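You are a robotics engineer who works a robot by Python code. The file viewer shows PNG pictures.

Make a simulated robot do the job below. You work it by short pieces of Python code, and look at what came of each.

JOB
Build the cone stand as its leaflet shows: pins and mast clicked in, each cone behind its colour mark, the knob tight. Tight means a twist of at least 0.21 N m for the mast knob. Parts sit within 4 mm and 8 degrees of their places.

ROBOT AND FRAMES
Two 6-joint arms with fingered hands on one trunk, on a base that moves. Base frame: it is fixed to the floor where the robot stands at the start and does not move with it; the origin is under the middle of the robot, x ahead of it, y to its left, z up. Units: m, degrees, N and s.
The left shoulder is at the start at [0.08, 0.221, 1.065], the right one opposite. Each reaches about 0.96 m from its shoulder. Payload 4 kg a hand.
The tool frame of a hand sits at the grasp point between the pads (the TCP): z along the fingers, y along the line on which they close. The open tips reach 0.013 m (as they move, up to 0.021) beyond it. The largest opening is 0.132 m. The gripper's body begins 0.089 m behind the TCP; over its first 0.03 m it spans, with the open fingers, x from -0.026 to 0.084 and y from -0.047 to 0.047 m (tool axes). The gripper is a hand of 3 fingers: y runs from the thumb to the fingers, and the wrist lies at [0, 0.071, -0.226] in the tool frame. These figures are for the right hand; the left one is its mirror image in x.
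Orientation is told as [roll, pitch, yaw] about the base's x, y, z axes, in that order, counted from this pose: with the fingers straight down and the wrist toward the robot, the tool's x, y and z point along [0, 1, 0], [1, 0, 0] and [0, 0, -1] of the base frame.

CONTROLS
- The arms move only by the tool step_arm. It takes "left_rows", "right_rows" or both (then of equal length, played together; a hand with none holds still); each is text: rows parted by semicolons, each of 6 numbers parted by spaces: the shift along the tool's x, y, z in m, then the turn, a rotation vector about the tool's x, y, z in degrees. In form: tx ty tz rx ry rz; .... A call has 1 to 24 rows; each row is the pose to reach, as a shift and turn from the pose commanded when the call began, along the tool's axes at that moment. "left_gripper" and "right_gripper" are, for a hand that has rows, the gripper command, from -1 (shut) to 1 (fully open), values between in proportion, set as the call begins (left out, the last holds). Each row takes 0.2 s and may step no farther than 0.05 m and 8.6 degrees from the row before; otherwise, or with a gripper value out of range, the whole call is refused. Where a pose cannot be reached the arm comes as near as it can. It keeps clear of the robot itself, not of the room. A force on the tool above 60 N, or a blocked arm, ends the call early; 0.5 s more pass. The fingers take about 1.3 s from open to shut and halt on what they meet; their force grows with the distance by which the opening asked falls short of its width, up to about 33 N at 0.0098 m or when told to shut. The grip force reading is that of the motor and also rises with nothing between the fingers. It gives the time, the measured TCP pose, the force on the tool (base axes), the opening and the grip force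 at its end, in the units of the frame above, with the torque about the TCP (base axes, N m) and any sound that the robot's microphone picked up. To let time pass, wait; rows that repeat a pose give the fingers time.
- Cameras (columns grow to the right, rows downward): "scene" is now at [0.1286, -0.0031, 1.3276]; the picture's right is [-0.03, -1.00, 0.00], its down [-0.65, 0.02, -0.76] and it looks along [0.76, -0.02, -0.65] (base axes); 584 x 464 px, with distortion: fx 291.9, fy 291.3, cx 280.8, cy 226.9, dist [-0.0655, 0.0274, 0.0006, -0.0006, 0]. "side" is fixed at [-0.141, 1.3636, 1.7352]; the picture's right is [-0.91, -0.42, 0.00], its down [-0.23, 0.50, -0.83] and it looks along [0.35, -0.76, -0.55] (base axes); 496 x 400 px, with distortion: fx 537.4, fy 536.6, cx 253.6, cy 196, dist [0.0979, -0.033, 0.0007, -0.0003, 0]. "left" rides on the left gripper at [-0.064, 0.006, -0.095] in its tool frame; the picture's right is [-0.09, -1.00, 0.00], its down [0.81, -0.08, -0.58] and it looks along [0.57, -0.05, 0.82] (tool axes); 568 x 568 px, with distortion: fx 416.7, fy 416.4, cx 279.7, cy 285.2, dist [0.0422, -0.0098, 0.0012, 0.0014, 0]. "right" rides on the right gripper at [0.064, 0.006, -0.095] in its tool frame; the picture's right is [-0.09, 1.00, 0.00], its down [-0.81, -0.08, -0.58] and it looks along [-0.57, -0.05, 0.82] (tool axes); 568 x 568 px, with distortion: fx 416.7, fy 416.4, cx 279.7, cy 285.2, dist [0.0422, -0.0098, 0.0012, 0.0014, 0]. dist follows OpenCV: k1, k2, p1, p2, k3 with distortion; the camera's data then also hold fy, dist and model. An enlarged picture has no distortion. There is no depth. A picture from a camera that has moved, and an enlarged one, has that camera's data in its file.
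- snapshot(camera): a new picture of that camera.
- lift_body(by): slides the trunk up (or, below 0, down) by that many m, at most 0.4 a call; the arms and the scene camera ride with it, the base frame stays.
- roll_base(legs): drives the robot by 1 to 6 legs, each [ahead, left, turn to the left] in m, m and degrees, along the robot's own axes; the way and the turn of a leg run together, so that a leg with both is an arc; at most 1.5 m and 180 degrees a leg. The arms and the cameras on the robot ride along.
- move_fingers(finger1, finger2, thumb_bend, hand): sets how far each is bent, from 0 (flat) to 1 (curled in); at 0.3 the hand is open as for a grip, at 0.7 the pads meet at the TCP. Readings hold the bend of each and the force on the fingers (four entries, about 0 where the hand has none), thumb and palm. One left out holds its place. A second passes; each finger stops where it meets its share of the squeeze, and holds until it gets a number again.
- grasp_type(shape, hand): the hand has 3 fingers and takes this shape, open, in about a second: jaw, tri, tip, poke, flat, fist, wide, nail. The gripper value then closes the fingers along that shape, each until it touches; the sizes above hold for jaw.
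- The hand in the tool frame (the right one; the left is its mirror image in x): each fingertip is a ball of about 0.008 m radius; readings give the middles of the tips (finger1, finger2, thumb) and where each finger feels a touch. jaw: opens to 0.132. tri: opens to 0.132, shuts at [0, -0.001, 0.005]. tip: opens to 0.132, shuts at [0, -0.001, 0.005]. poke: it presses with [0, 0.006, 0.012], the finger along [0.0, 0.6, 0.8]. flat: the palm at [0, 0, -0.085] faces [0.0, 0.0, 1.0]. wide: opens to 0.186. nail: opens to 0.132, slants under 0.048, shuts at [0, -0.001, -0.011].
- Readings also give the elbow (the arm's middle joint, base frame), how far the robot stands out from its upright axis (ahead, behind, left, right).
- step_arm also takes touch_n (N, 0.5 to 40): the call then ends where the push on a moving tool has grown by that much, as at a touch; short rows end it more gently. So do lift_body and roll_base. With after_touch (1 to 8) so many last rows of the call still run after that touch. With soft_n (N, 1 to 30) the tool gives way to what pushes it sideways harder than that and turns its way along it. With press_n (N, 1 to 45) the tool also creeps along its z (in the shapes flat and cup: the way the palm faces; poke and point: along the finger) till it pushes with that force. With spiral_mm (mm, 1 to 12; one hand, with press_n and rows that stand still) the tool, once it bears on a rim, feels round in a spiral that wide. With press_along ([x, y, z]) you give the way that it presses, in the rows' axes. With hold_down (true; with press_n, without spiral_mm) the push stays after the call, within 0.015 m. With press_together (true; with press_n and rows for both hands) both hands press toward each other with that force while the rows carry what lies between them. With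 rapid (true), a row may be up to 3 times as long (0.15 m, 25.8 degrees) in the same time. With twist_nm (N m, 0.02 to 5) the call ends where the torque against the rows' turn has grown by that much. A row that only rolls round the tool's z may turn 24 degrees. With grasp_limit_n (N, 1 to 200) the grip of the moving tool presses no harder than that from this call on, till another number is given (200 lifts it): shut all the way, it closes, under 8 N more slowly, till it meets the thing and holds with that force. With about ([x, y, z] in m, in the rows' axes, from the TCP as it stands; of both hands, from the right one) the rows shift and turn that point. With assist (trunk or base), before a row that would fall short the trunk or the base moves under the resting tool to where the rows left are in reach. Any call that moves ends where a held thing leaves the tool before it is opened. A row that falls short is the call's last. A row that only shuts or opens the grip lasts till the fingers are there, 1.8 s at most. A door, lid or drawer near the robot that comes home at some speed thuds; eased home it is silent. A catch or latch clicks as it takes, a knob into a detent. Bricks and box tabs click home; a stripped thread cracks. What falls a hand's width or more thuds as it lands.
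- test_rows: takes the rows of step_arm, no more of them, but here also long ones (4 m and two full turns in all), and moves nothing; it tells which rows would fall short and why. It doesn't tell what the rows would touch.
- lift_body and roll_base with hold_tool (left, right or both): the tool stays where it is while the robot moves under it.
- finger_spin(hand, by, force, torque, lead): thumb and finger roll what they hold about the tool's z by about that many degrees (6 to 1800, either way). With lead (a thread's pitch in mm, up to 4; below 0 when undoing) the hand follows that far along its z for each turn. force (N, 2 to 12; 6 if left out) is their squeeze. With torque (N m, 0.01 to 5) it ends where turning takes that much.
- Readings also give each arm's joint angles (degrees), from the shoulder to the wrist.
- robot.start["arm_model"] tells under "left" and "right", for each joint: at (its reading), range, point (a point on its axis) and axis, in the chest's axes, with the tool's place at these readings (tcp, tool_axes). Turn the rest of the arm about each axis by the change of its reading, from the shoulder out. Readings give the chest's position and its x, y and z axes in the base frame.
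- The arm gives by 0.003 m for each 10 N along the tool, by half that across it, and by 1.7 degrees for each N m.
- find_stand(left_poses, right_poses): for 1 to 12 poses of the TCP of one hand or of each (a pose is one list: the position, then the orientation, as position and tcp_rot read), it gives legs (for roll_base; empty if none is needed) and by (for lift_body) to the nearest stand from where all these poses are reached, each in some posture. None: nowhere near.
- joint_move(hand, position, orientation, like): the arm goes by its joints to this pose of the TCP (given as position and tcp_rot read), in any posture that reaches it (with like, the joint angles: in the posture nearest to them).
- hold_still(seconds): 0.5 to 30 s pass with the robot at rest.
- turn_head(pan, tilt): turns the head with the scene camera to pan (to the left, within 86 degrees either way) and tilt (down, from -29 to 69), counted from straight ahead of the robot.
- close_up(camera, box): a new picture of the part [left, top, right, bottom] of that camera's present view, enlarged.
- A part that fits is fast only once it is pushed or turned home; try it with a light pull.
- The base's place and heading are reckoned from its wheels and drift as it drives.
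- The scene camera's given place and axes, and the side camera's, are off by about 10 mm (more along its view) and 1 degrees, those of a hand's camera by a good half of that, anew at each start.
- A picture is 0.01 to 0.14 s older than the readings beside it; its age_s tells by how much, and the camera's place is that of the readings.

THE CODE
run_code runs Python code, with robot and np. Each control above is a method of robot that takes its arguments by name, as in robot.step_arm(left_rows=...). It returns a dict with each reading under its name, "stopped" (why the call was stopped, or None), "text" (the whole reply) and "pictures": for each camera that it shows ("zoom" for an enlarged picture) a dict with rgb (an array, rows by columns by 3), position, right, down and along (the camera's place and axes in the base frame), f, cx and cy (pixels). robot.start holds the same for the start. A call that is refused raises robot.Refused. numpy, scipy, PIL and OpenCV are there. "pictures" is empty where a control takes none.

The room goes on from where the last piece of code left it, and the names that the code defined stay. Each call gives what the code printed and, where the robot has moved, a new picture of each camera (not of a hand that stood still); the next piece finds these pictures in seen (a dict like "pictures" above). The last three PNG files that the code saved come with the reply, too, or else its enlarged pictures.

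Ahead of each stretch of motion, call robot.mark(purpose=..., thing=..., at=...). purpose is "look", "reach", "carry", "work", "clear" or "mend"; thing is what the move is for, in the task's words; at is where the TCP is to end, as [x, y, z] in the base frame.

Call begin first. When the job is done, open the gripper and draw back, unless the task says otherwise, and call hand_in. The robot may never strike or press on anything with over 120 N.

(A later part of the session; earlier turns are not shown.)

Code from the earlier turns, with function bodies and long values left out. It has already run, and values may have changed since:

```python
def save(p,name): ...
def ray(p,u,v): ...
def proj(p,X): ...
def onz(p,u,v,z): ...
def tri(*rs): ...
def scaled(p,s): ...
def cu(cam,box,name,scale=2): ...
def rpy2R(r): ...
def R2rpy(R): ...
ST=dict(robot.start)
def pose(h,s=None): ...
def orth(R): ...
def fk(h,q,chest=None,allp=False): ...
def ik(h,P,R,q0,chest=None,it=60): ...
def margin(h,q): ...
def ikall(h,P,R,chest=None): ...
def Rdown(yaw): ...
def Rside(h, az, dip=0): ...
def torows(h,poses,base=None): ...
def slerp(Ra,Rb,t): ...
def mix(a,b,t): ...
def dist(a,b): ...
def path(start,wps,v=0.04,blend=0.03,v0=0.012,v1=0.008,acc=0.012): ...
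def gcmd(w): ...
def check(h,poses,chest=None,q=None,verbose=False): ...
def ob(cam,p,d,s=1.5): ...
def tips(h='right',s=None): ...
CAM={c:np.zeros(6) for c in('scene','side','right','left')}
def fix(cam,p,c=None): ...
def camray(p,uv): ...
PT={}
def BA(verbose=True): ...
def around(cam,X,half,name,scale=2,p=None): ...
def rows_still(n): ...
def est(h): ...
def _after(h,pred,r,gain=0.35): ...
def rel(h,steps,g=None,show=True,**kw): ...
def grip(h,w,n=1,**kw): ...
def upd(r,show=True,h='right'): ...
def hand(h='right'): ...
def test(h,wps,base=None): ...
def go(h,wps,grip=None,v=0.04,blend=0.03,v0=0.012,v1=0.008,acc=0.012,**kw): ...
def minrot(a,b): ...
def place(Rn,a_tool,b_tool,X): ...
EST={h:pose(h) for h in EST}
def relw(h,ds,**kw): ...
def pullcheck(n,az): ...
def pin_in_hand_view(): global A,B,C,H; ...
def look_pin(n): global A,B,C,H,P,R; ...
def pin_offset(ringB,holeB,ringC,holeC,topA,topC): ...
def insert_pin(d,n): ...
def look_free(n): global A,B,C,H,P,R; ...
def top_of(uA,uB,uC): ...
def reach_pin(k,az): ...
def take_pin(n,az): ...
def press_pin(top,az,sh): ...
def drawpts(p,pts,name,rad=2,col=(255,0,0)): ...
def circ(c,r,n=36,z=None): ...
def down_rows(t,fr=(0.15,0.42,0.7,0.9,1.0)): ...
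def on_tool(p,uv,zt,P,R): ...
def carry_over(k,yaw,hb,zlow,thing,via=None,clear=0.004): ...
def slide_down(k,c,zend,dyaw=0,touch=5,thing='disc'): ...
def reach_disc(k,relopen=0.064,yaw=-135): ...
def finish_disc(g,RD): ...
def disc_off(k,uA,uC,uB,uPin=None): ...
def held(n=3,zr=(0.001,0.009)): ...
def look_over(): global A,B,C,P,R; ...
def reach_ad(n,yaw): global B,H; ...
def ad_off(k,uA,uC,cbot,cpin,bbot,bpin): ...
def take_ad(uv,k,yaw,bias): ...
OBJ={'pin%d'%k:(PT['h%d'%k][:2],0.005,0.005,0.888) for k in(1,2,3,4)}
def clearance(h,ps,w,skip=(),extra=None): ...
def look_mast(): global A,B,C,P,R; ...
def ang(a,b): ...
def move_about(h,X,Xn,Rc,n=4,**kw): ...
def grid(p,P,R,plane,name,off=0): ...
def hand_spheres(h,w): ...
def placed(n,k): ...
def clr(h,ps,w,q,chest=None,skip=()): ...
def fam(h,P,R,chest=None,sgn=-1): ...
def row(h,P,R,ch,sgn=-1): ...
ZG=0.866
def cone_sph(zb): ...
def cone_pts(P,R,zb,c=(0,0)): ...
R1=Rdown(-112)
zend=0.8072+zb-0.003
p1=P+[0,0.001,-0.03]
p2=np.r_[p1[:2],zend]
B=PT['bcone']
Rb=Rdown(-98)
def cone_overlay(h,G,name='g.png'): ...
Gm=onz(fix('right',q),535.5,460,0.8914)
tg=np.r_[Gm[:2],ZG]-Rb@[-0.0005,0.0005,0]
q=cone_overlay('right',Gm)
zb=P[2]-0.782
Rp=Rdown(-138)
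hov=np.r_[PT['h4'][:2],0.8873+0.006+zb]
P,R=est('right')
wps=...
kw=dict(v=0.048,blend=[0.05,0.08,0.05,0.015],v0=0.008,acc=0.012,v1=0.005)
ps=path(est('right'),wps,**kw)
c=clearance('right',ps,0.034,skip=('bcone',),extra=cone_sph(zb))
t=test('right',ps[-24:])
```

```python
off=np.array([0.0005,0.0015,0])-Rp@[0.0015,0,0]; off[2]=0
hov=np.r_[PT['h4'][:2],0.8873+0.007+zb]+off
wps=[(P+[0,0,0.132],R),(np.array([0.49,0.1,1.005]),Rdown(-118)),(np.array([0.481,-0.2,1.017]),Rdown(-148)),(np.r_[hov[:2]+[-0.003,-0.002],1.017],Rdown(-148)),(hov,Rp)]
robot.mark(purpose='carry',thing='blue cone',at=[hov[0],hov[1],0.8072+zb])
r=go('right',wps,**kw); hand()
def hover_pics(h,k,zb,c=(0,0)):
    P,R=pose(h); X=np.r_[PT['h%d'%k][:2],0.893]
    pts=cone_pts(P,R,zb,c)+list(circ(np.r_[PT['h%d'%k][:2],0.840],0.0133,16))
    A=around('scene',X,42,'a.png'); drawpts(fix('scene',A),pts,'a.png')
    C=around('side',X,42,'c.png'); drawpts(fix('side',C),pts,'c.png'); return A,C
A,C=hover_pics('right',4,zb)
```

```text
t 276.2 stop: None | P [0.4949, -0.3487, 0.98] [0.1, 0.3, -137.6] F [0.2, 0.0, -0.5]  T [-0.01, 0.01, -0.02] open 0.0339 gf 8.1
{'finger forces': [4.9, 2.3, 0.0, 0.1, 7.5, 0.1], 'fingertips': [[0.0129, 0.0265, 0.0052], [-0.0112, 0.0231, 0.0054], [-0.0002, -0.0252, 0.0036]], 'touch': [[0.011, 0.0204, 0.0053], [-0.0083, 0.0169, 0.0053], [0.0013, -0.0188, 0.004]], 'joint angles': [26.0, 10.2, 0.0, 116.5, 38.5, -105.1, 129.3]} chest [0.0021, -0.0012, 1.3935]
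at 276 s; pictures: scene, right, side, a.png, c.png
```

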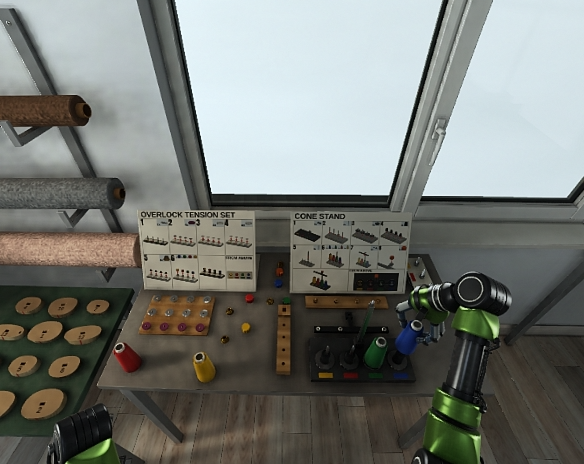

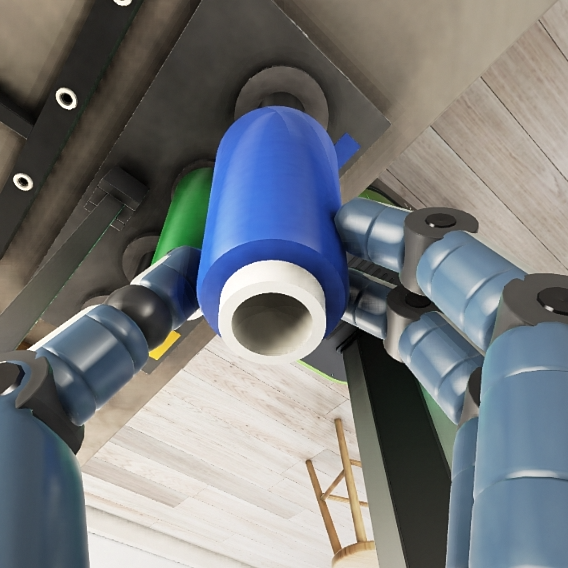

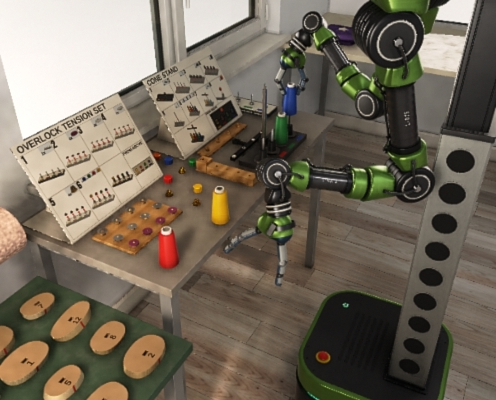

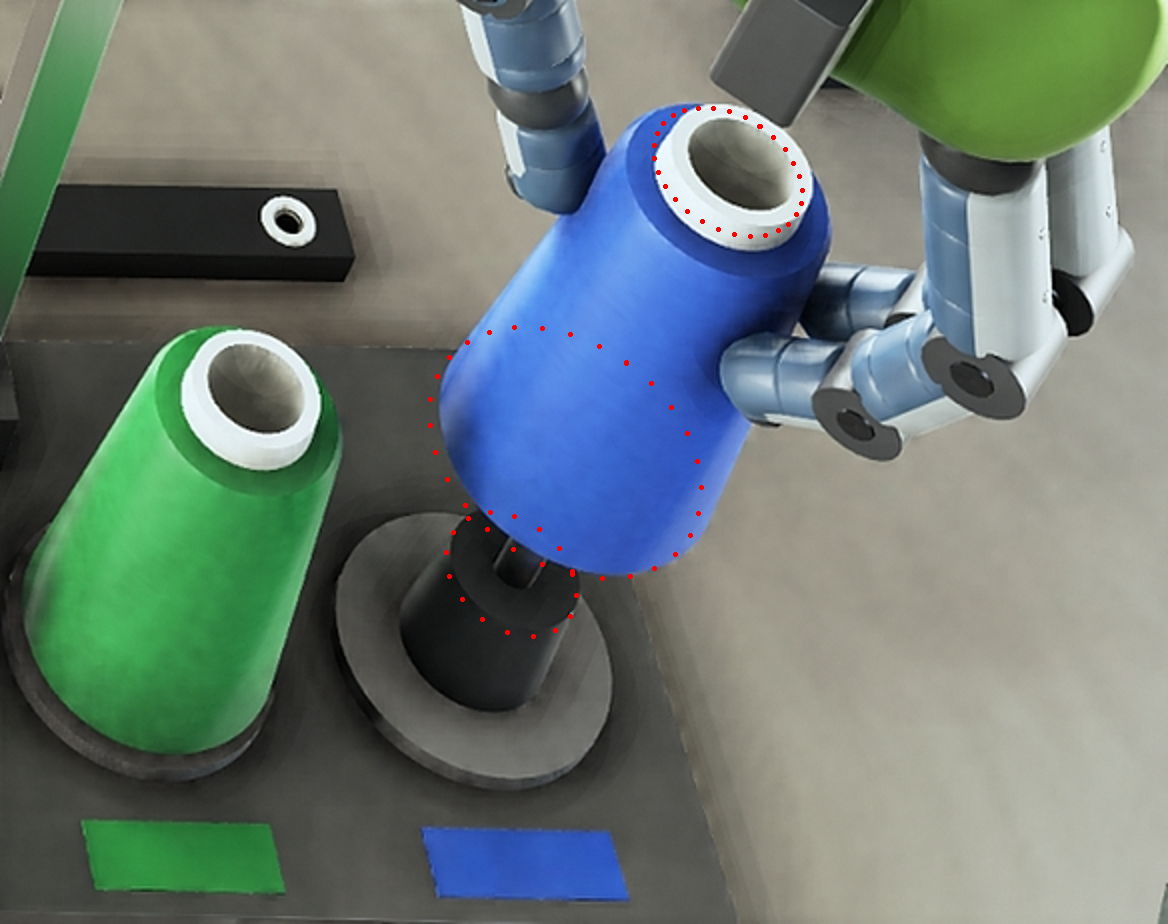

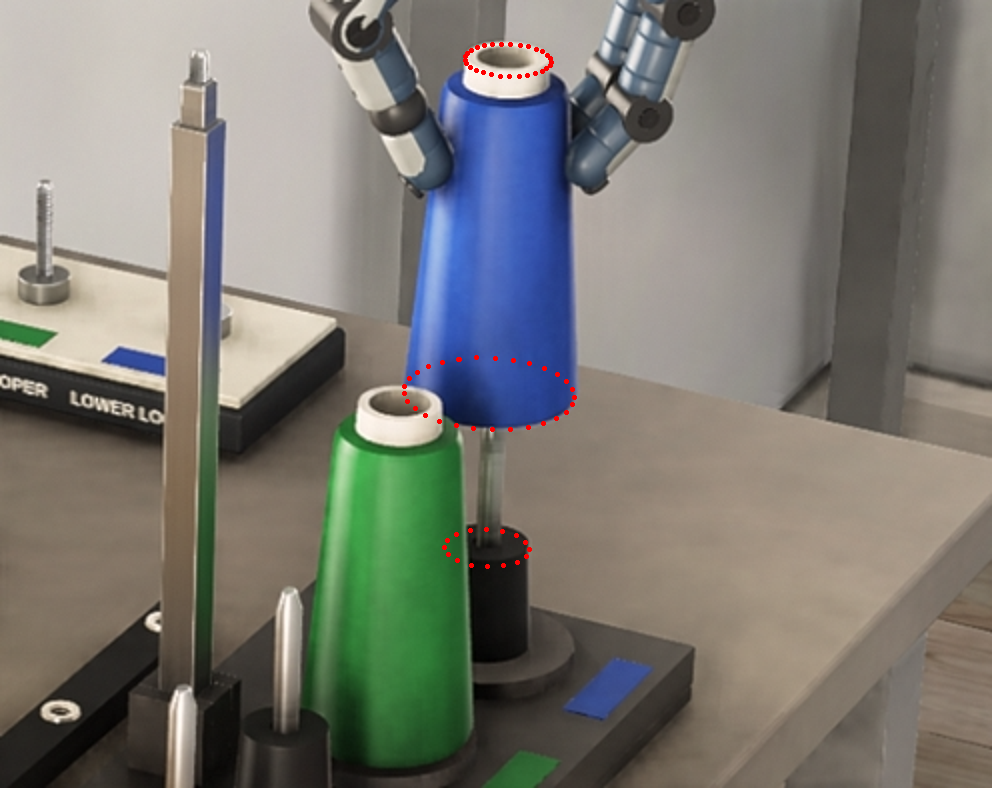

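```python
def lower_cone(h,k,zb,c,thing,R1=None):
    P,R=est(h); R1=R if R1 is None else R1
    p1=P+[c[0],c[1],-0.03]; p2=np.r_[p1[:2],0.8072+zb-0.004]
    robot.mark(purpose='carry',thing=thing,at=p2.tolist())
    r=go(h,[(p1,R1),(p2,R1)],v=0.01,v0=0.005,v1=0.003,acc=0.003,blend=0.005,touch_n=4); 
    P,R=pose(h); print('bottom z',P[2]-zb,P,r[h+'_force']); hand(h)
    A=around('scene',P-[0,0,0.04],42,'a.png'); C=around('side',P-[0,0,0.04],42,'c.png'); return r
r=lower_cone('right',4,zb,(0.0002,-0.0017),'blue cone')
```

```text
t 280.6 stop: stopped in row 12 (right hand): the force on the tool changed by as much as was asked; the commanded pose now lies on the row's line, as far along as the tool got | P [0.4953, -0.3508, 0.8939] [0.1, 0.3, -137.6] F [-0.7, 1.3, 1.5]  T [-0.01, 0.02, -0.02] open 0.0346 gf 7.9
    {'stopped in row 12 (right hand)': "the force on the tool changed by as much as was asked; the commanded pose now lies on the row's line, as far along as the tool got"}
bottom z 0.8084 [ 0.4953 -0.3508  0.8939] [-0.7, 1.3, 1.5]
{'finger forces': [5.4, 2.6, 0.0, 0.0, 8.3, 0.1], 'fingertips': [[0.0122, 0.0263, 0.0043], [-0.0112, 0.0231, 0.0054], [-0.0002, -0.0252, 0.0036]], 'touch': [[0.0109, 0.0202, 0.0046], [-0.008, 0.0172, 0.0045], [0.0009, -0.0198, 0.004]], 'joint angles': [26.2, 5.2, 0.0, 107.4, 37.1, -94.2, 120.5]} chest [0.0022, -0.0012, 1.3935]
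at 281 s; pictures: scene, right, side, a.png, c.png
```

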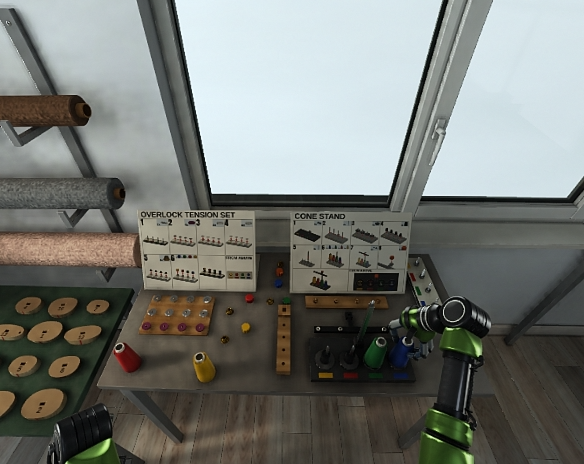

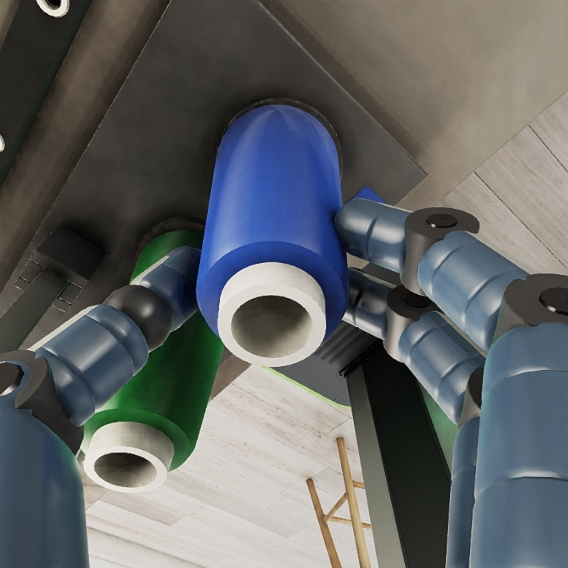

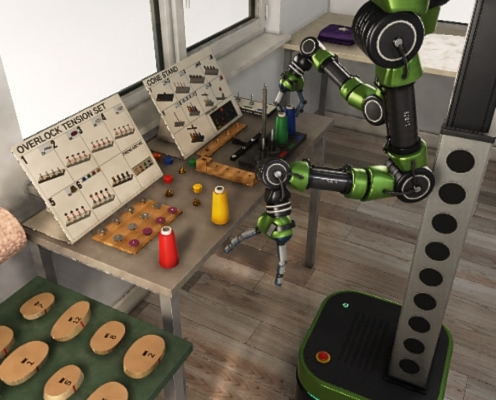

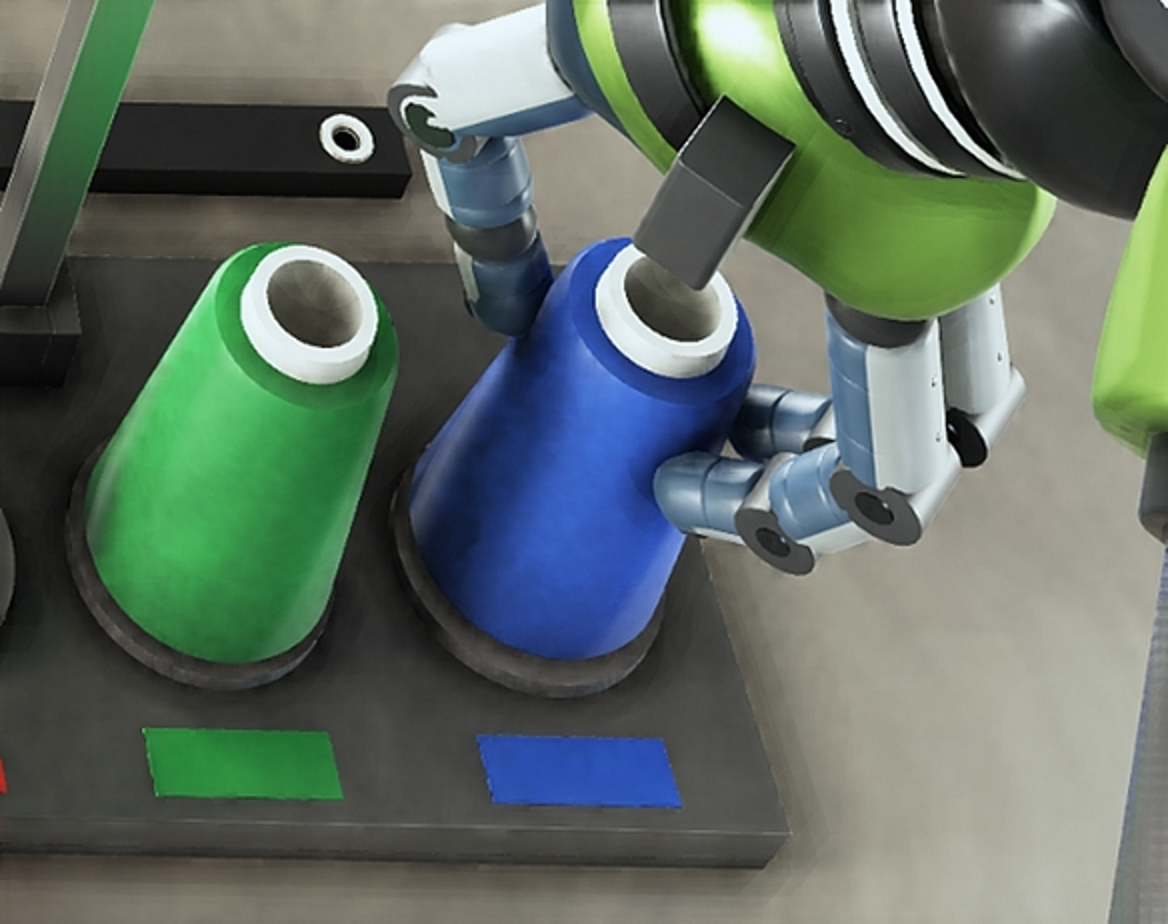

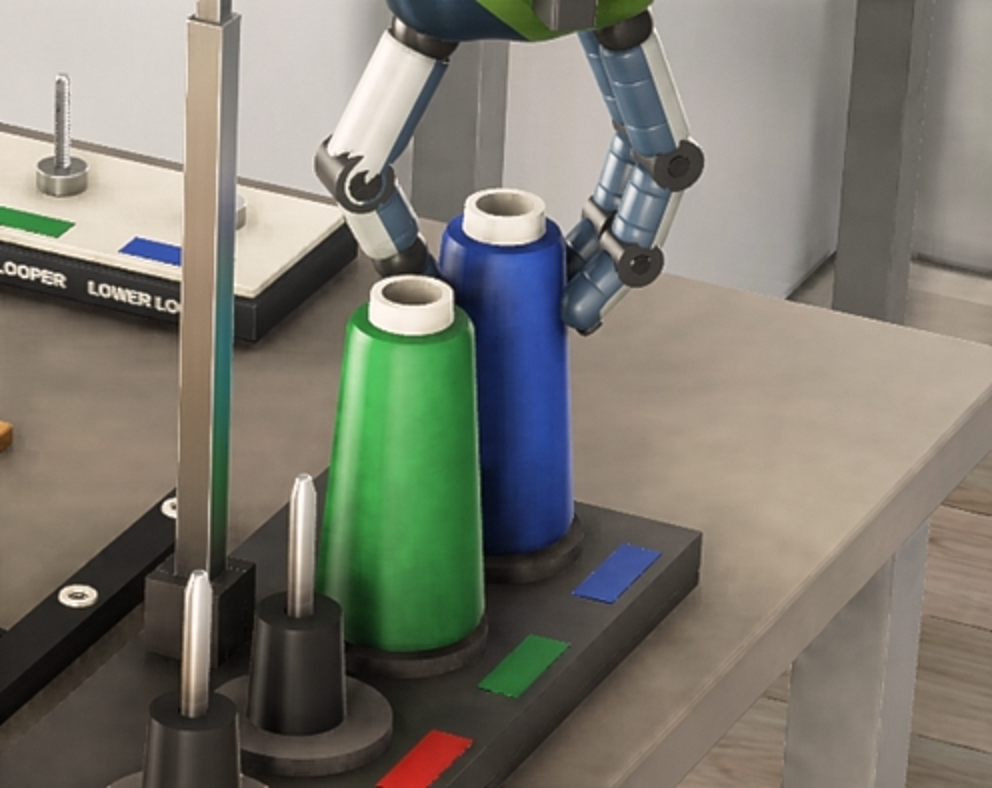

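```python
placed('bcone',4); OBJ.pop('pin4',None)
Zb=around('scene',[0.635,-0.24,0.79],48,'bar_sc.png')
Zc=around('side',[0.635,-0.22,0.79],42,'bar_sd.png')
Zk=around('scene',[0.84,-0.01,0.79],30,'knob_sc.png')
```

```text
at 281 s; pictures: bar_sc.png, bar_sd.png, knob_sc.png
```

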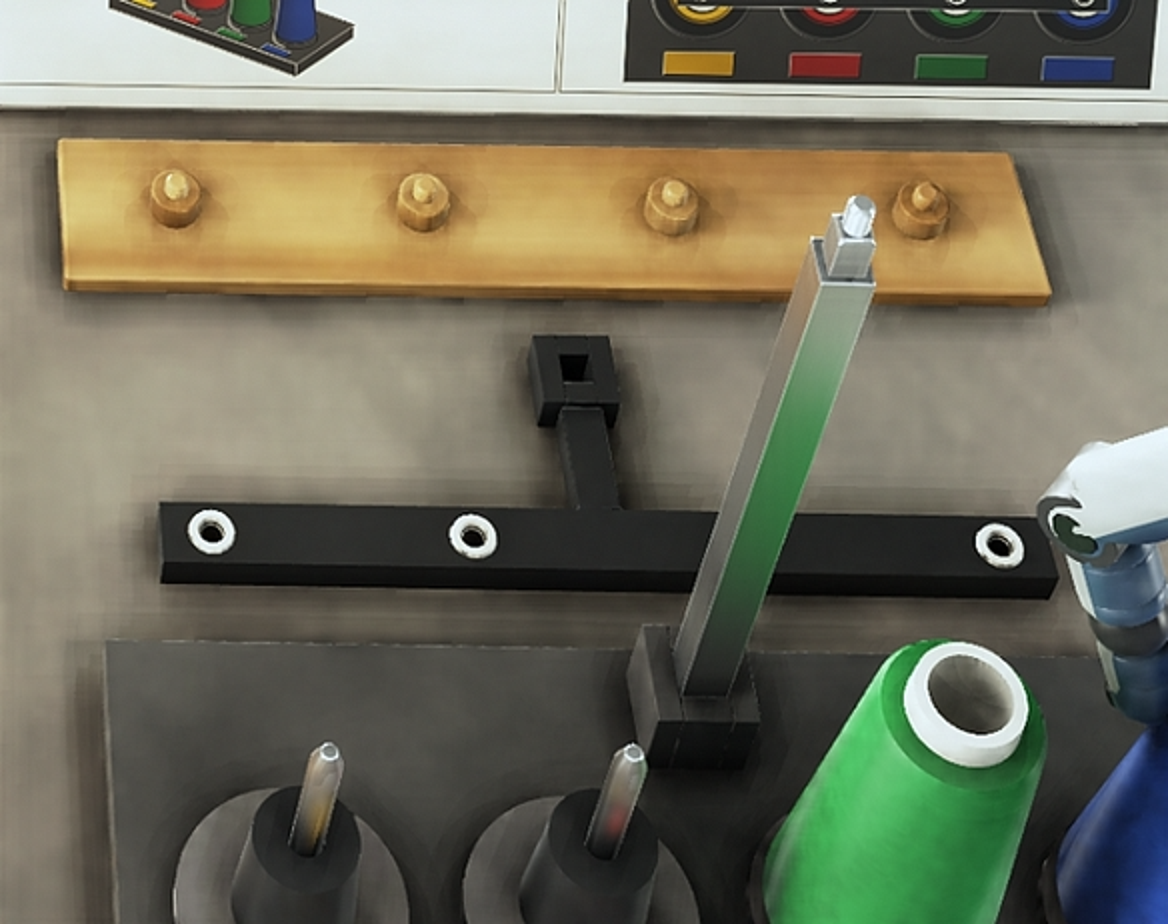

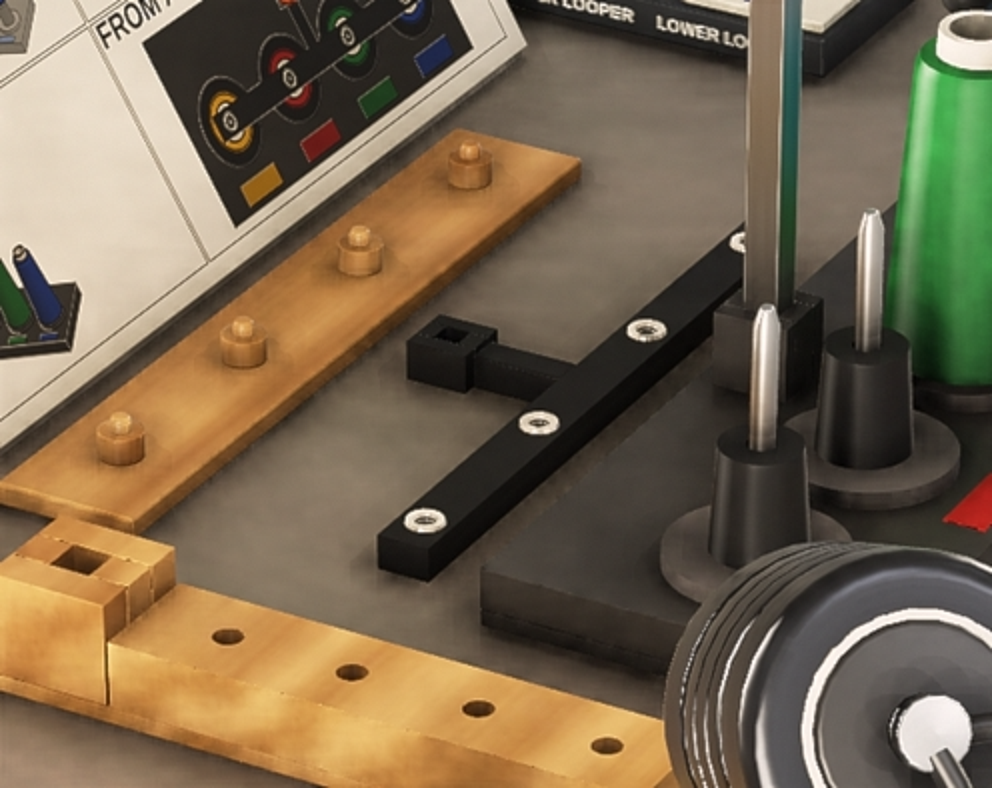

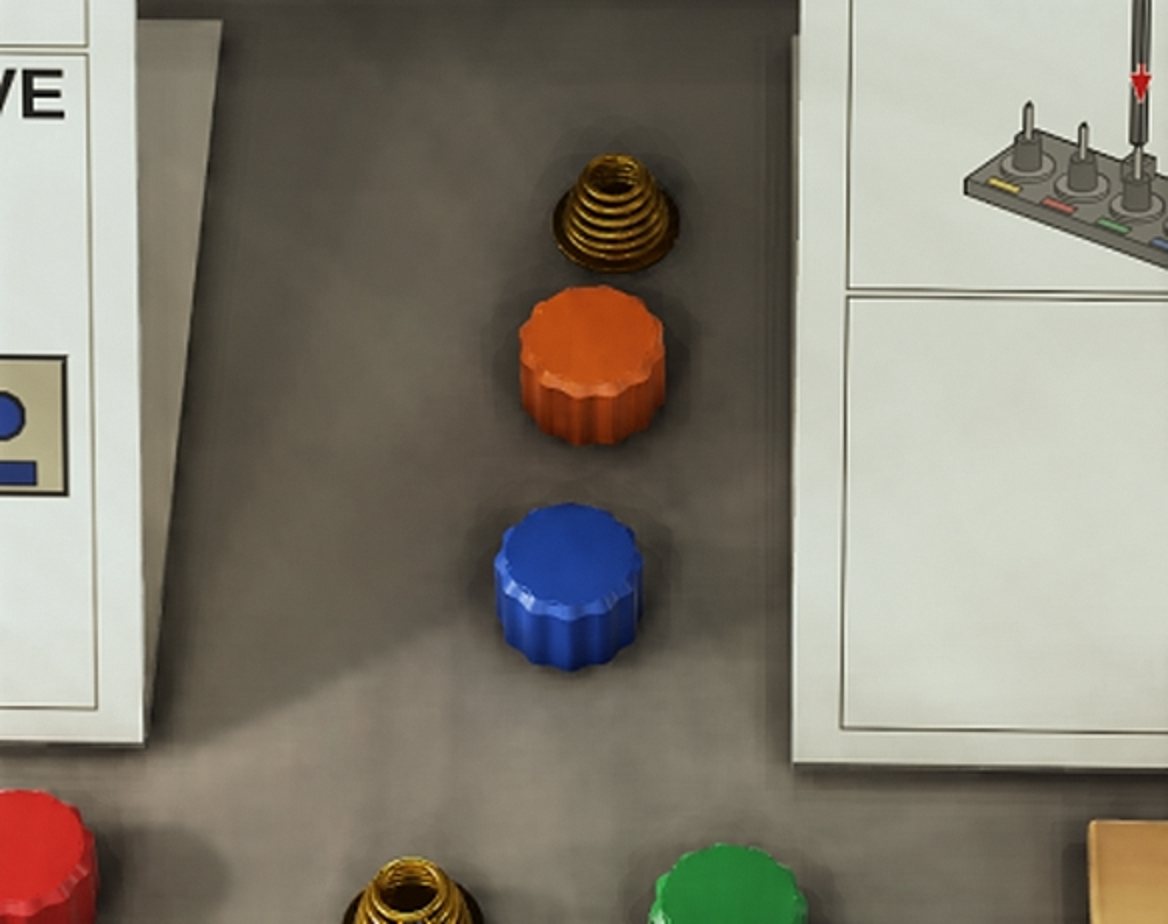

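```python
def jpath(h,qs,n=25):
    W=[]
    for a,b in zip(qs,qs[1:]):
        for t in np.linspace(0,1,n)[1:]: W.append(fk(h,a+(b-a)*t))
    return W
def go2(pp,grips={},**kw):
    n=max(len(p) for p in pp.values()); base={h:est(h) for h in pp}
    pp={h:p+[p[-1]]*(n-len(p)) for h,p in pp.items()}
    for i in range(0,n,24):
        a={}
        for h,ps in pp.items():
            a[h+'_rows']=torows(h,ps[i:i+24],base[h]); base[h]=ps[min(i+23,n-1)]
        t=robot.test_rows(**a)['text'].split('\n')[0]; assert 'every row' in t,t
        if i==0:
            for h,w in grips.items(): a[h+'_gripper']=gcmd(w)
        r=upd(robot.step_arm(**a,**kw),True,list(pp)[0])
        if r['stopped']: break
    for h in pp: _after(h,base[h],r)
    return r
EST['left']=pose('left')
Rr=Rdown(135); Rc=PT['rcone']
q0=np.array(ST['left_joint angles'],float); qe=fam('left',np.r_[Rc[:2],0.955],Rr); print(q0,np.round(qe))
for t in np.linspace(0,1,7):
    p,r_=fk('left',q0+(qe-q0)*t); print(np.round(p,3),np.round(R2rpy(r_)))
P,R=est('right')
for Pp,Rk in ((np.array([0.40,-0.50,0.955]),Rdown(-150)),(np.array([0.40,-0.52,0.96]),Rside('right',-50,70))):
    wr=[(P+[0,0,0.055],R),(Pp,Rk)]; pr=path(est('right'),wr,0.04,0.02,0.008,0.008,0.012); print(len(pr),check('right',pr),clearance('right',pr,0.054),test('right',pr))
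```

```text
[  33.1  -23.1    0.   125.7  -28.  -108.5  -33.6] [  35.   19.    0.   99.   41. -105.  116.]
[0.283 0.427 0.85 ] [ 21. -20.  -4.]
[0.344 0.457 0.86 ] [ 19. -34.  18.]
[0.391 0.482 0.872] [  6. -42.  48.]
[0.428 0.495 0.883] [ -9. -38.  79.]
[0.46  0.493 0.897] [-15. -27. 103.]
[0.491 0.476 0.918] [-11. -13. 120.]
[0.521 0.445 0.955] [ -0.   0. 135.]
9 {'n': 9, 'margin': 6, 'err': np.float64(0.0), 'jump': 5, 'q': array([  51.,    9.,    0.,  113.,   42., -109.,  118.])} {'green': (0.023, 0, 28), 'bcone': (0.0087, 0, 0), 'greent': (0.0272, 0, 28), 'bconet': (0.0152, 1, 0)} every row is in reach
10 {'n': 10, 'margin': 13, 'err': np.float64(0.0), 'jump': 5, 'q': array([  53.,    2.,    0.,  121.,   42., -101.,   96.])} {'green': (0.0228, 0, 28), 'bcone': (0.0087, 0, 0), 'greent': (0.0272, 0, 28), 'bconet': (0.0152, 1, 0)} every row is in reach
at 281 s; pictures: scene, side
```

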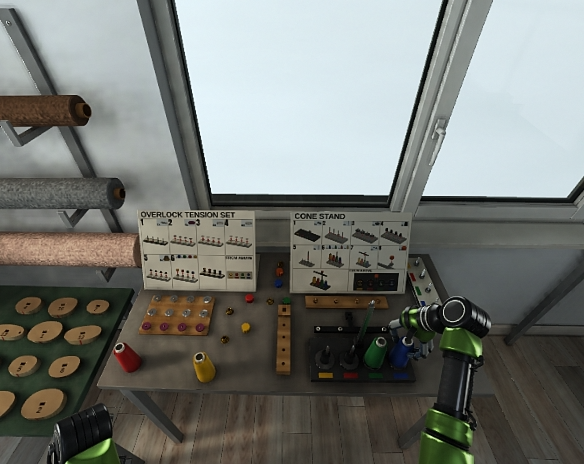

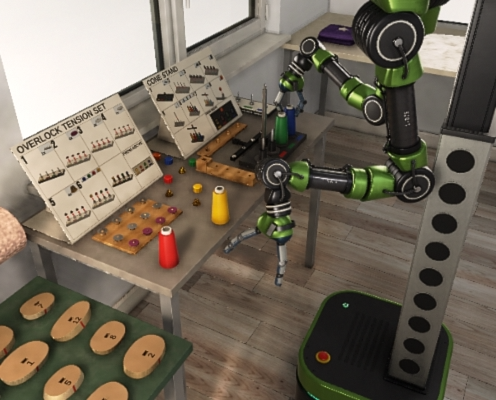

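```python
Pl,Rl=est('left'); 
def Rj(t): return fk('left',q0+(qe-q0)*t)[1]
wl=[(np.array([0.36,0.44,0.885]),Rj(0.25)),(np.array([0.425,0.45,0.915]),Rj(0.5)),(np.array([0.485,0.45,0.94]),Rj(0.75)),(np.r_[Rc[:2],0.94],Rj(0.97)),(np.r_[Rc[:2],0.917],Rr)]
pl=path(est('left'),wl,0.045,[0.05,0.05,0.04,0.015],0.012,0.008,0.012)
cl=clearance('left',pl,0.09); print(len(pl),check('left',pl),cl,test('left',pl[:24]))
assert check('left',pl)['margin']>2 and cl.get('rcone',(1,))[0]>0.008
robot.mark(purpose='clear',thing='blue cone',at=Pp.tolist())
grip('right',0.054)
P,R=est('right'); pr=path(est('right'),[(P+[0,0,0.055],R),(Pp,Rk)],0.03,0.02,0.008,0.006,0.008)
robot.mark(purpose='reach',thing='red cone',at=[Rc[0],Rc[1],0.872])
r=go2({'left':pl,'right':pr},{'left':0.06}); hand('left')
q=cone_overlay('left',Rc)
P,R=pose('left'); tips=[P+R@np.array(t) for t in ST['left_fingertips']]
C=around('side',P+[0,0,0.0],48,'c.png'); drawpts(fix('side',C),tips+list(circ(Rc,0.013)),'c.png')
A=around('scene',P+[0,0,0.0],42,'a.png'); drawpts(fix('scene',A),tips+list(circ(Rc,0.013)),'a.png')
```

```text
22 {'n': 22, 'margin': 2, 'err': np.float64(0.0), 'jump': 9, 'q': array([  35.,   17.,    0.,   95.,   40., -101.,  112.])} {'rcone': (0.0276, 15, 24)} every row is in reach
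Traceback (most recent call last):
  File "code107", line 6, in <module>
    assert check('left',pl)['margin']>2 and cl.get('rcone',(1,))[0]>0.008
           ^^^^^^^^^^^^^^^^^^^^^^^^^^^^^^^^^^^^^^^^^^^^^^^^^^^^^^^^^^^^^^
AssertionError
at 281 s; pictures: scene, side
```

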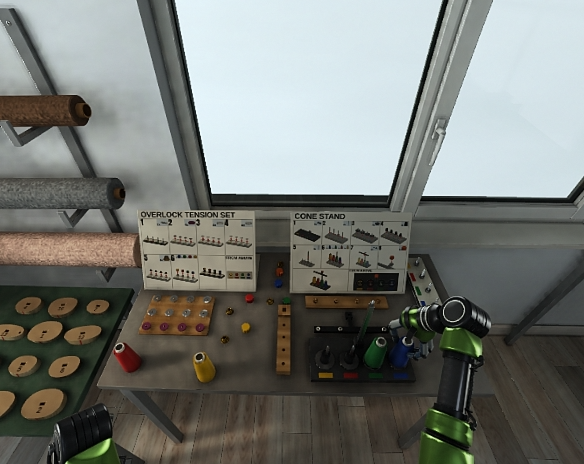

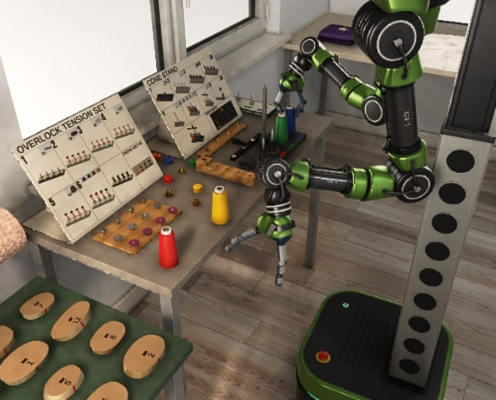

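```python
def Rj(t): return fk('left',q0+(qe-q0)*t+np.array([0,0,0,0,0,9*np.sin(np.pi*t),0]))[1]
wl=[(np.array([0.365,0.44,0.885]),Rj(0.25)),(np.array([0.43,0.45,0.912]),Rj(0.5)),(np.array([0.485,0.45,0.935]),Rj(0.75)),(np.r_[Rc[:2],0.938],Rj(0.97)),(np.r_[Rc[:2],0.917],Rr)]
pl=path(est('left'),wl,0.045,[0.05,0.05,0.04,0.015],0.012,0.008,0.012)
cl=clearance('left',pl,0.06); print(len(pl),check('left',pl),cl,test('left',pl[:24]))
assert check('left',pl)['margin']>2 and cl.get('rcone',(1,))[0]>0.008 and len(pl)<=24
robot.mark(purpose='clear',thing='blue cone',at=Pp.tolist())
grip('right',0.054)
P,R=est('right'); pr=path(est('right'),[(P+[0,0,0.055],R),(Pp,Rk)],0.03,0.02,0.008,0.006,0.008)
robot.mark(purpose='reach',thing='red cone',at=[Rc[0],Rc[1],0.872])
r=go2({'left':pl,'right':pr},{'left':0.06}); hand('left')
q=cone_overlay('left',Rc)
P,R=pose('left'); tips=[P+R@np.array(t) for t in ST['left_fingertips']]
C=around('side',P+[0,0,0.0],48,'c.png'); drawpts(fix('side',C),tips+list(circ(Rc,0.013)),'c.png')
A=around('scene',P+[0,0,0.0],42,'a.png'); drawpts(fix('scene',A),tips+list(circ(Rc,0.013)),'a.png')
```

```text
23 {'n': 23, 'margin': 6, 'err': np.float64(0.0), 'jump': 8, 'q': array([  35.,   17.,    0.,   95.,   40., -101.,  112.])} {'rcone': (0.0206, 15, 24)} every row is in reach
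t 281.8 stop: None | P [0.4952, -0.351, 0.8941] [0.1, 0.3, -137.6] F [-0.2, -0.1, 1.1] [-0.11, -0.15, 0.19] T [0.05, -0.03, 0.01] open 0.0531 gf 0.1
t 287.6 stop: None | P [0.5196, 0.446, 0.9167] [-0.1, 0.1, 134.9] F [-0.4, -0.2, 0.7]  T [-0.03, -0.01, -0.03] open 0.0595 gf 0.0
{'finger forces': [0.0, 0.0, 0.1, 0.0, 0.0, 0.0], 'fingertips': [[-0.0126, 0.0384, 0.0051], [0.0118, 0.0388, 0.0051], [-0.0007, -0.039, 0.0045]], 'joint angles': [35.3, 16.8, 0.0, 95.9, 40.3, -101.2, 111.9]} chest [0.0027, 0.0003, 1.3933]
at 288 s; pictures: scene, right, left, side, g.png, c.png, a.png
```

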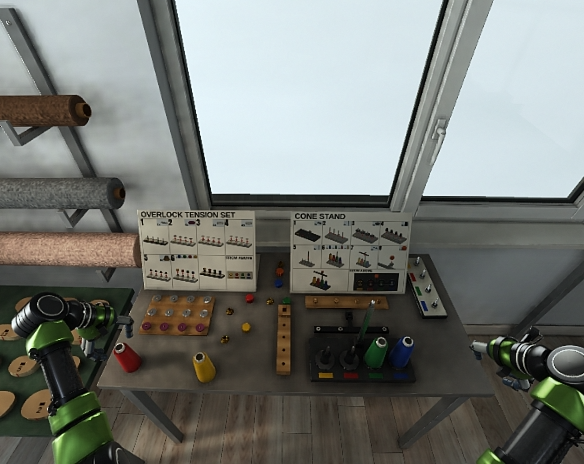

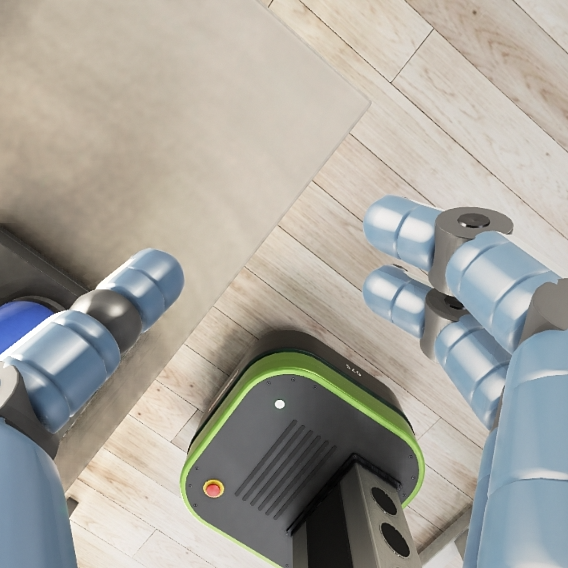

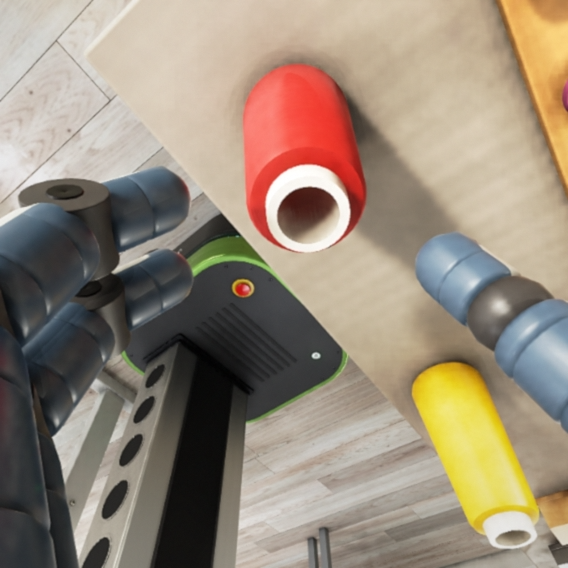

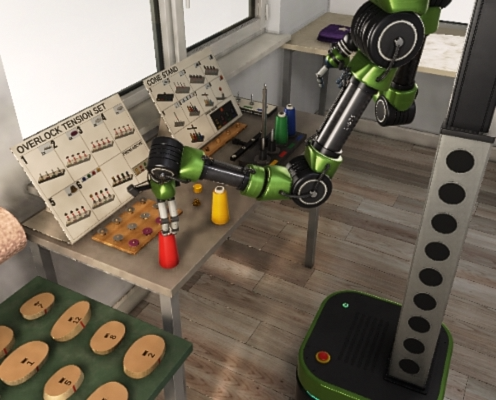

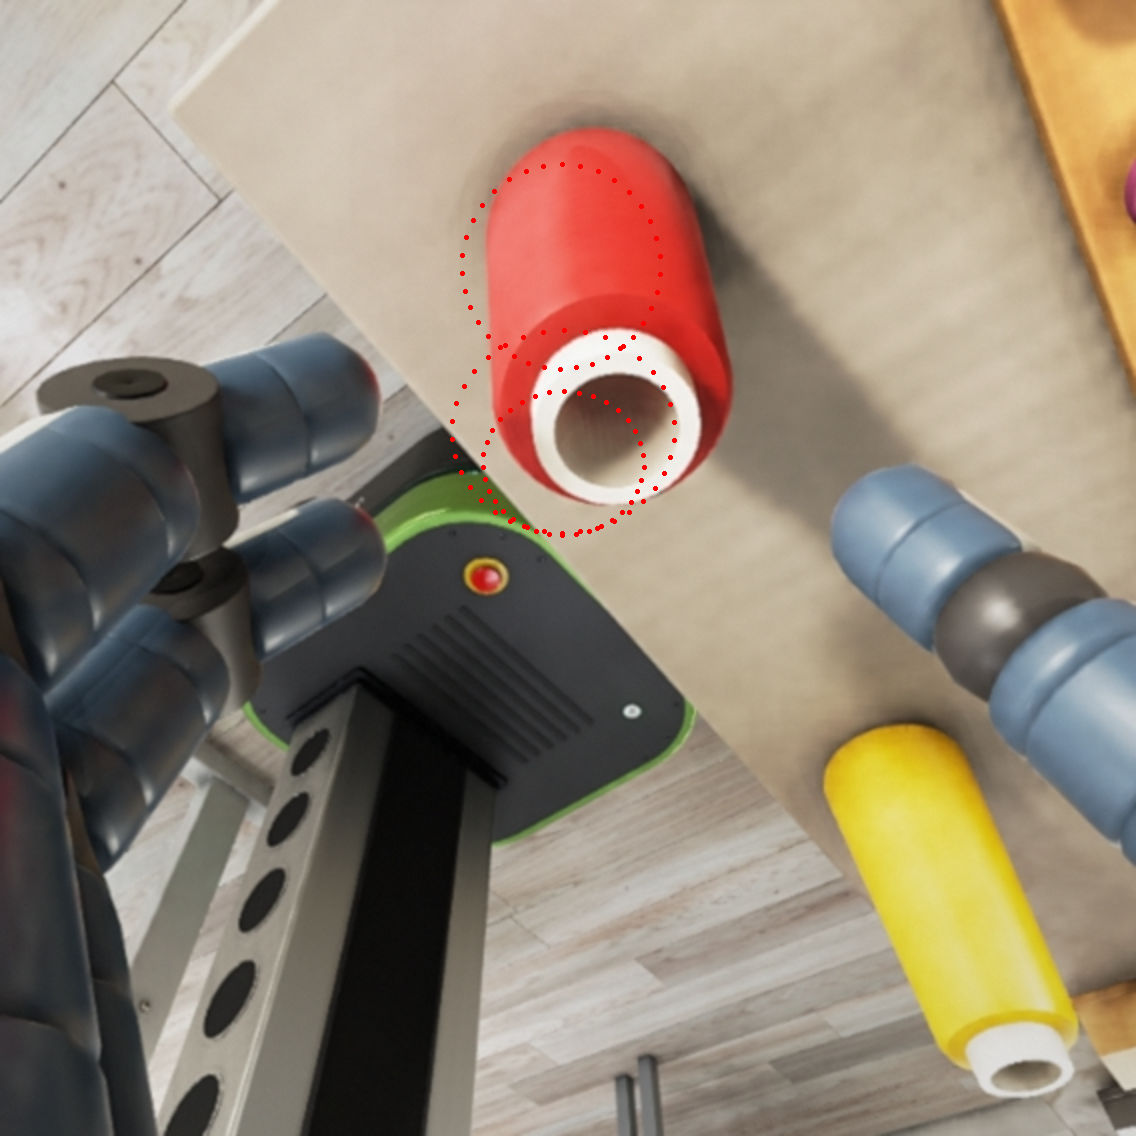

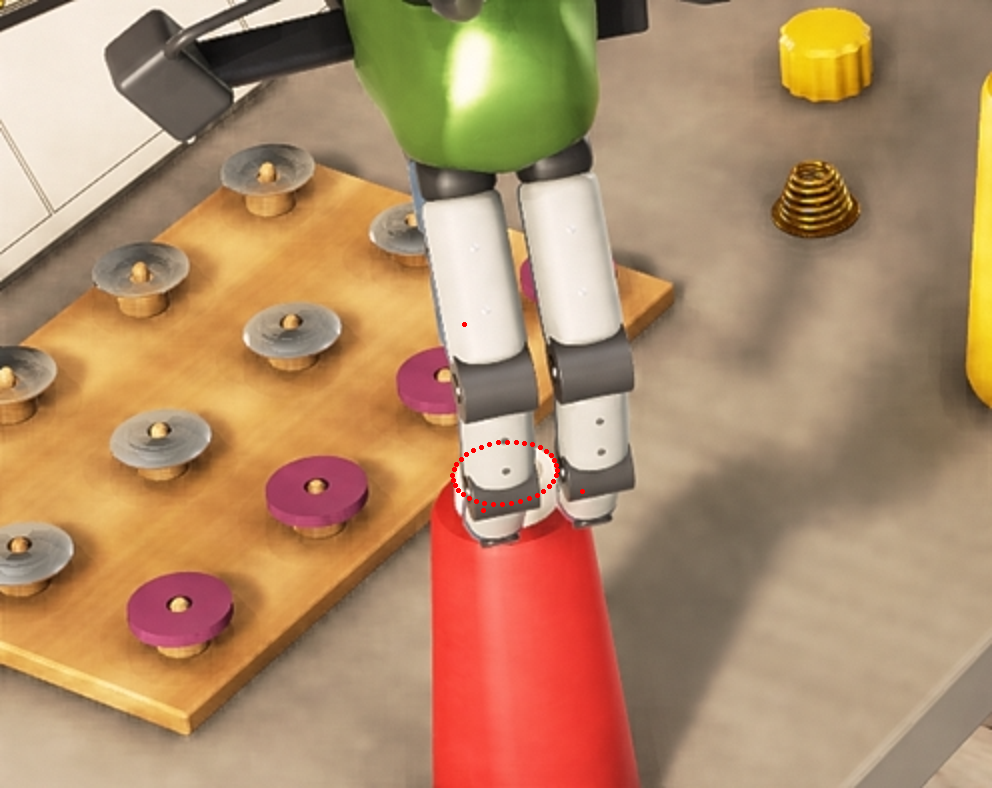

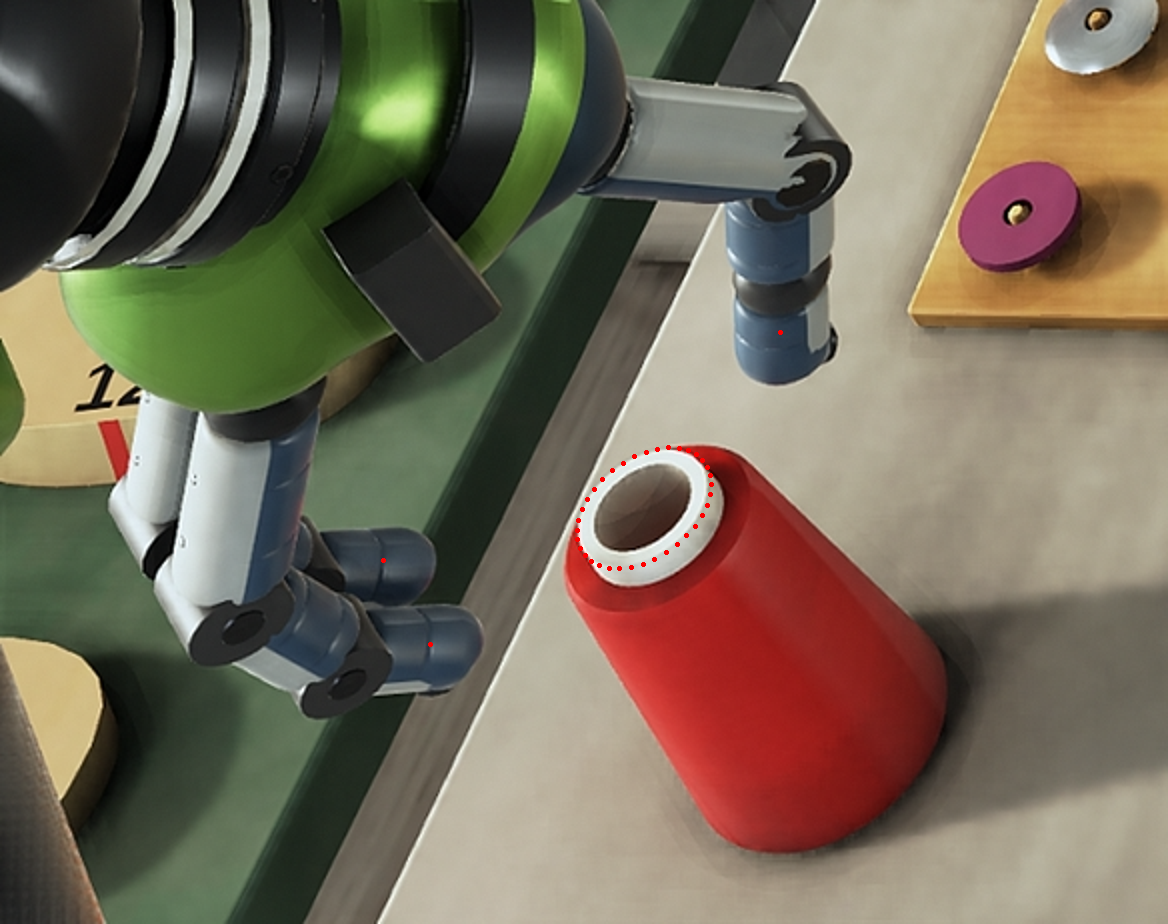

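```python
from scipy.optimize import least_squares
def nomcam(h,P,R,like):
    # nominal camera from a picture 'like' taken at pose like['_pose']
    P0,R0=like['_pose']; q=dict(like)
    q['position']=P+R@(R0.T@(np.array(like['position'])-P0))
    for k in('right','down','along'): q[k]=R@(R0.T@np.array(like[k]))
    return q
qr=scaled(robot.snapshot(camera='right')['pictures']['right'],2); qr['_pose']=pose('right')
ql=q; ql['_pose']=pose('left')
I3=np.eye(3); Z3=np.zeros(3)
cr=fix('right',nomcam('right',Z3,I3,qr))
def onx(c,uv,x):
    o,d=ray(c,*uv); return o+d*(x-o[0])/d[0]
# right-hand features at two openings (tips y: f1,f2,thumb)
Fa=dict(hub1=((978,440),0.0215,0.0385),hub2=((931,604),-0.0025,0.0388),t1=((757,441),0.012,0.0385),t2=((752,577),-0.012,0.0388),t3=((342,548),0,-0.0405))
Fb=dict(hub1=((946,440),0.0215,0.0339),t1=((727,441),0.012,0.0339),t2=((724,575),-0.012,0.0341),t3=((367,545),0,-0.036))
FT={}
for k,(uv,x,y) in Fa.items():
    FT[k]=onx(cr,uv,x); print(k,np.round(FT[k],4),round(FT[k][1]-y,4), None if k not in Fb else (np.round(onx(cr,Fb[k][0],x),4),round(onx(cr,Fb[k][0],x)[1]-Fb[k][2],4)))
Lz=cu('left',[0,120,568,400],'lz.png',2) if False else None
Lf=dict(hub1=(130,383),hub2=(178,575),t1=(382,393),t2=(387,552),t3=(831,521))
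LH=[(FT[k]*[-1,1,1]+[0,{'t3':0.0007}.get(k,0),0],Lf[k]) for k in Lf]
LW=[(ql,[(Rc,(615.5,428)),(PT['ycone'],(1026,1071))])]
def fitleft(show=True):
    def res(x):
        c=x[:6]; o=[]
        cl=fix('left',nomcam('left',Z3,I3,ql),c)
        for X,uv in LH: o+=list((proj(cl,X)[0]-uv)/4)
        for i,(p,obs) in enumerate(LW):
            d=x[6+3*i:9+3*i]; cc=fix('left',p,c); cc['position']=cc['position']+d
            for X,uv in obs: o+=list((proj(cc,X)[0]-uv)/(2*p['f']/833))
            o+=list(d/0.0012)
        return np.r_[o,c[:3]/0.008,c[3:]/1.0]
    s=least_squares(res,np.zeros(6+3*len(LW)),x_scale=[.001]*3+[.1]*3+[.001]*3*len(LW))
    if show: print(np.round(s.x[:6],4),np.round(s.x[6:].reshape(-1,3),4),np.round(s.fun,1))
    return s.x
x=fitleft(); CAM['left']=x[:6].copy()
P,R=pose('left'); Gm=onz(fix('left',ql),615.5,428,0.8914); print(Gm,R.T@(Gm-P))
drawpts(fix('left',ql),[p for G_ in(Gm,PT['ycone']+Gm-Rc) for p in list(circ(G_,0.013))+list(circ(np.r_[G_[:2],0.782],0.0265))],'g.png',col=(0,0,255))
```

```text
hub1 [ 0.0215  0.046  -0.0187] 0.0075 (array([ 0.0215,  0.043 , -0.0181]), np.float64(0.0091))
hub2 [-0.0025  0.0461 -0.0157] 0.0073 None
t1 [0.012  0.028  0.0037] -0.0105 (array([0.012 , 0.0241, 0.0045]), np.float64(-0.0098))
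t2 [-0.012   0.0286  0.0055] -0.0102 (array([-0.012 ,  0.0246,  0.0065]), np.float64(-0.0095))
t3 [ 0.     -0.032   0.0038] 0.0085 (array([ 0.    , -0.0284,  0.0041]), np.float64(0.0076))
[-0.0048  0.0041  0.0081 -0.3343 -0.5436 -0.2297] [[-0.0014  0.0008 -0.0001]] [-0.3 -0.5  1.6  0.  -0.6  0.8 -1.1 -0.2  0.8  0.1 -0.3  0.  -0.  -0.  -1.1  0.7 -0.  -0.6  0.5  1.  -0.3 -0.5 -0.2]
[0.5222 0.444  0.8914] [-0.0004 -0.0032  0.0253]
at 288 s; pictures: g.png
```

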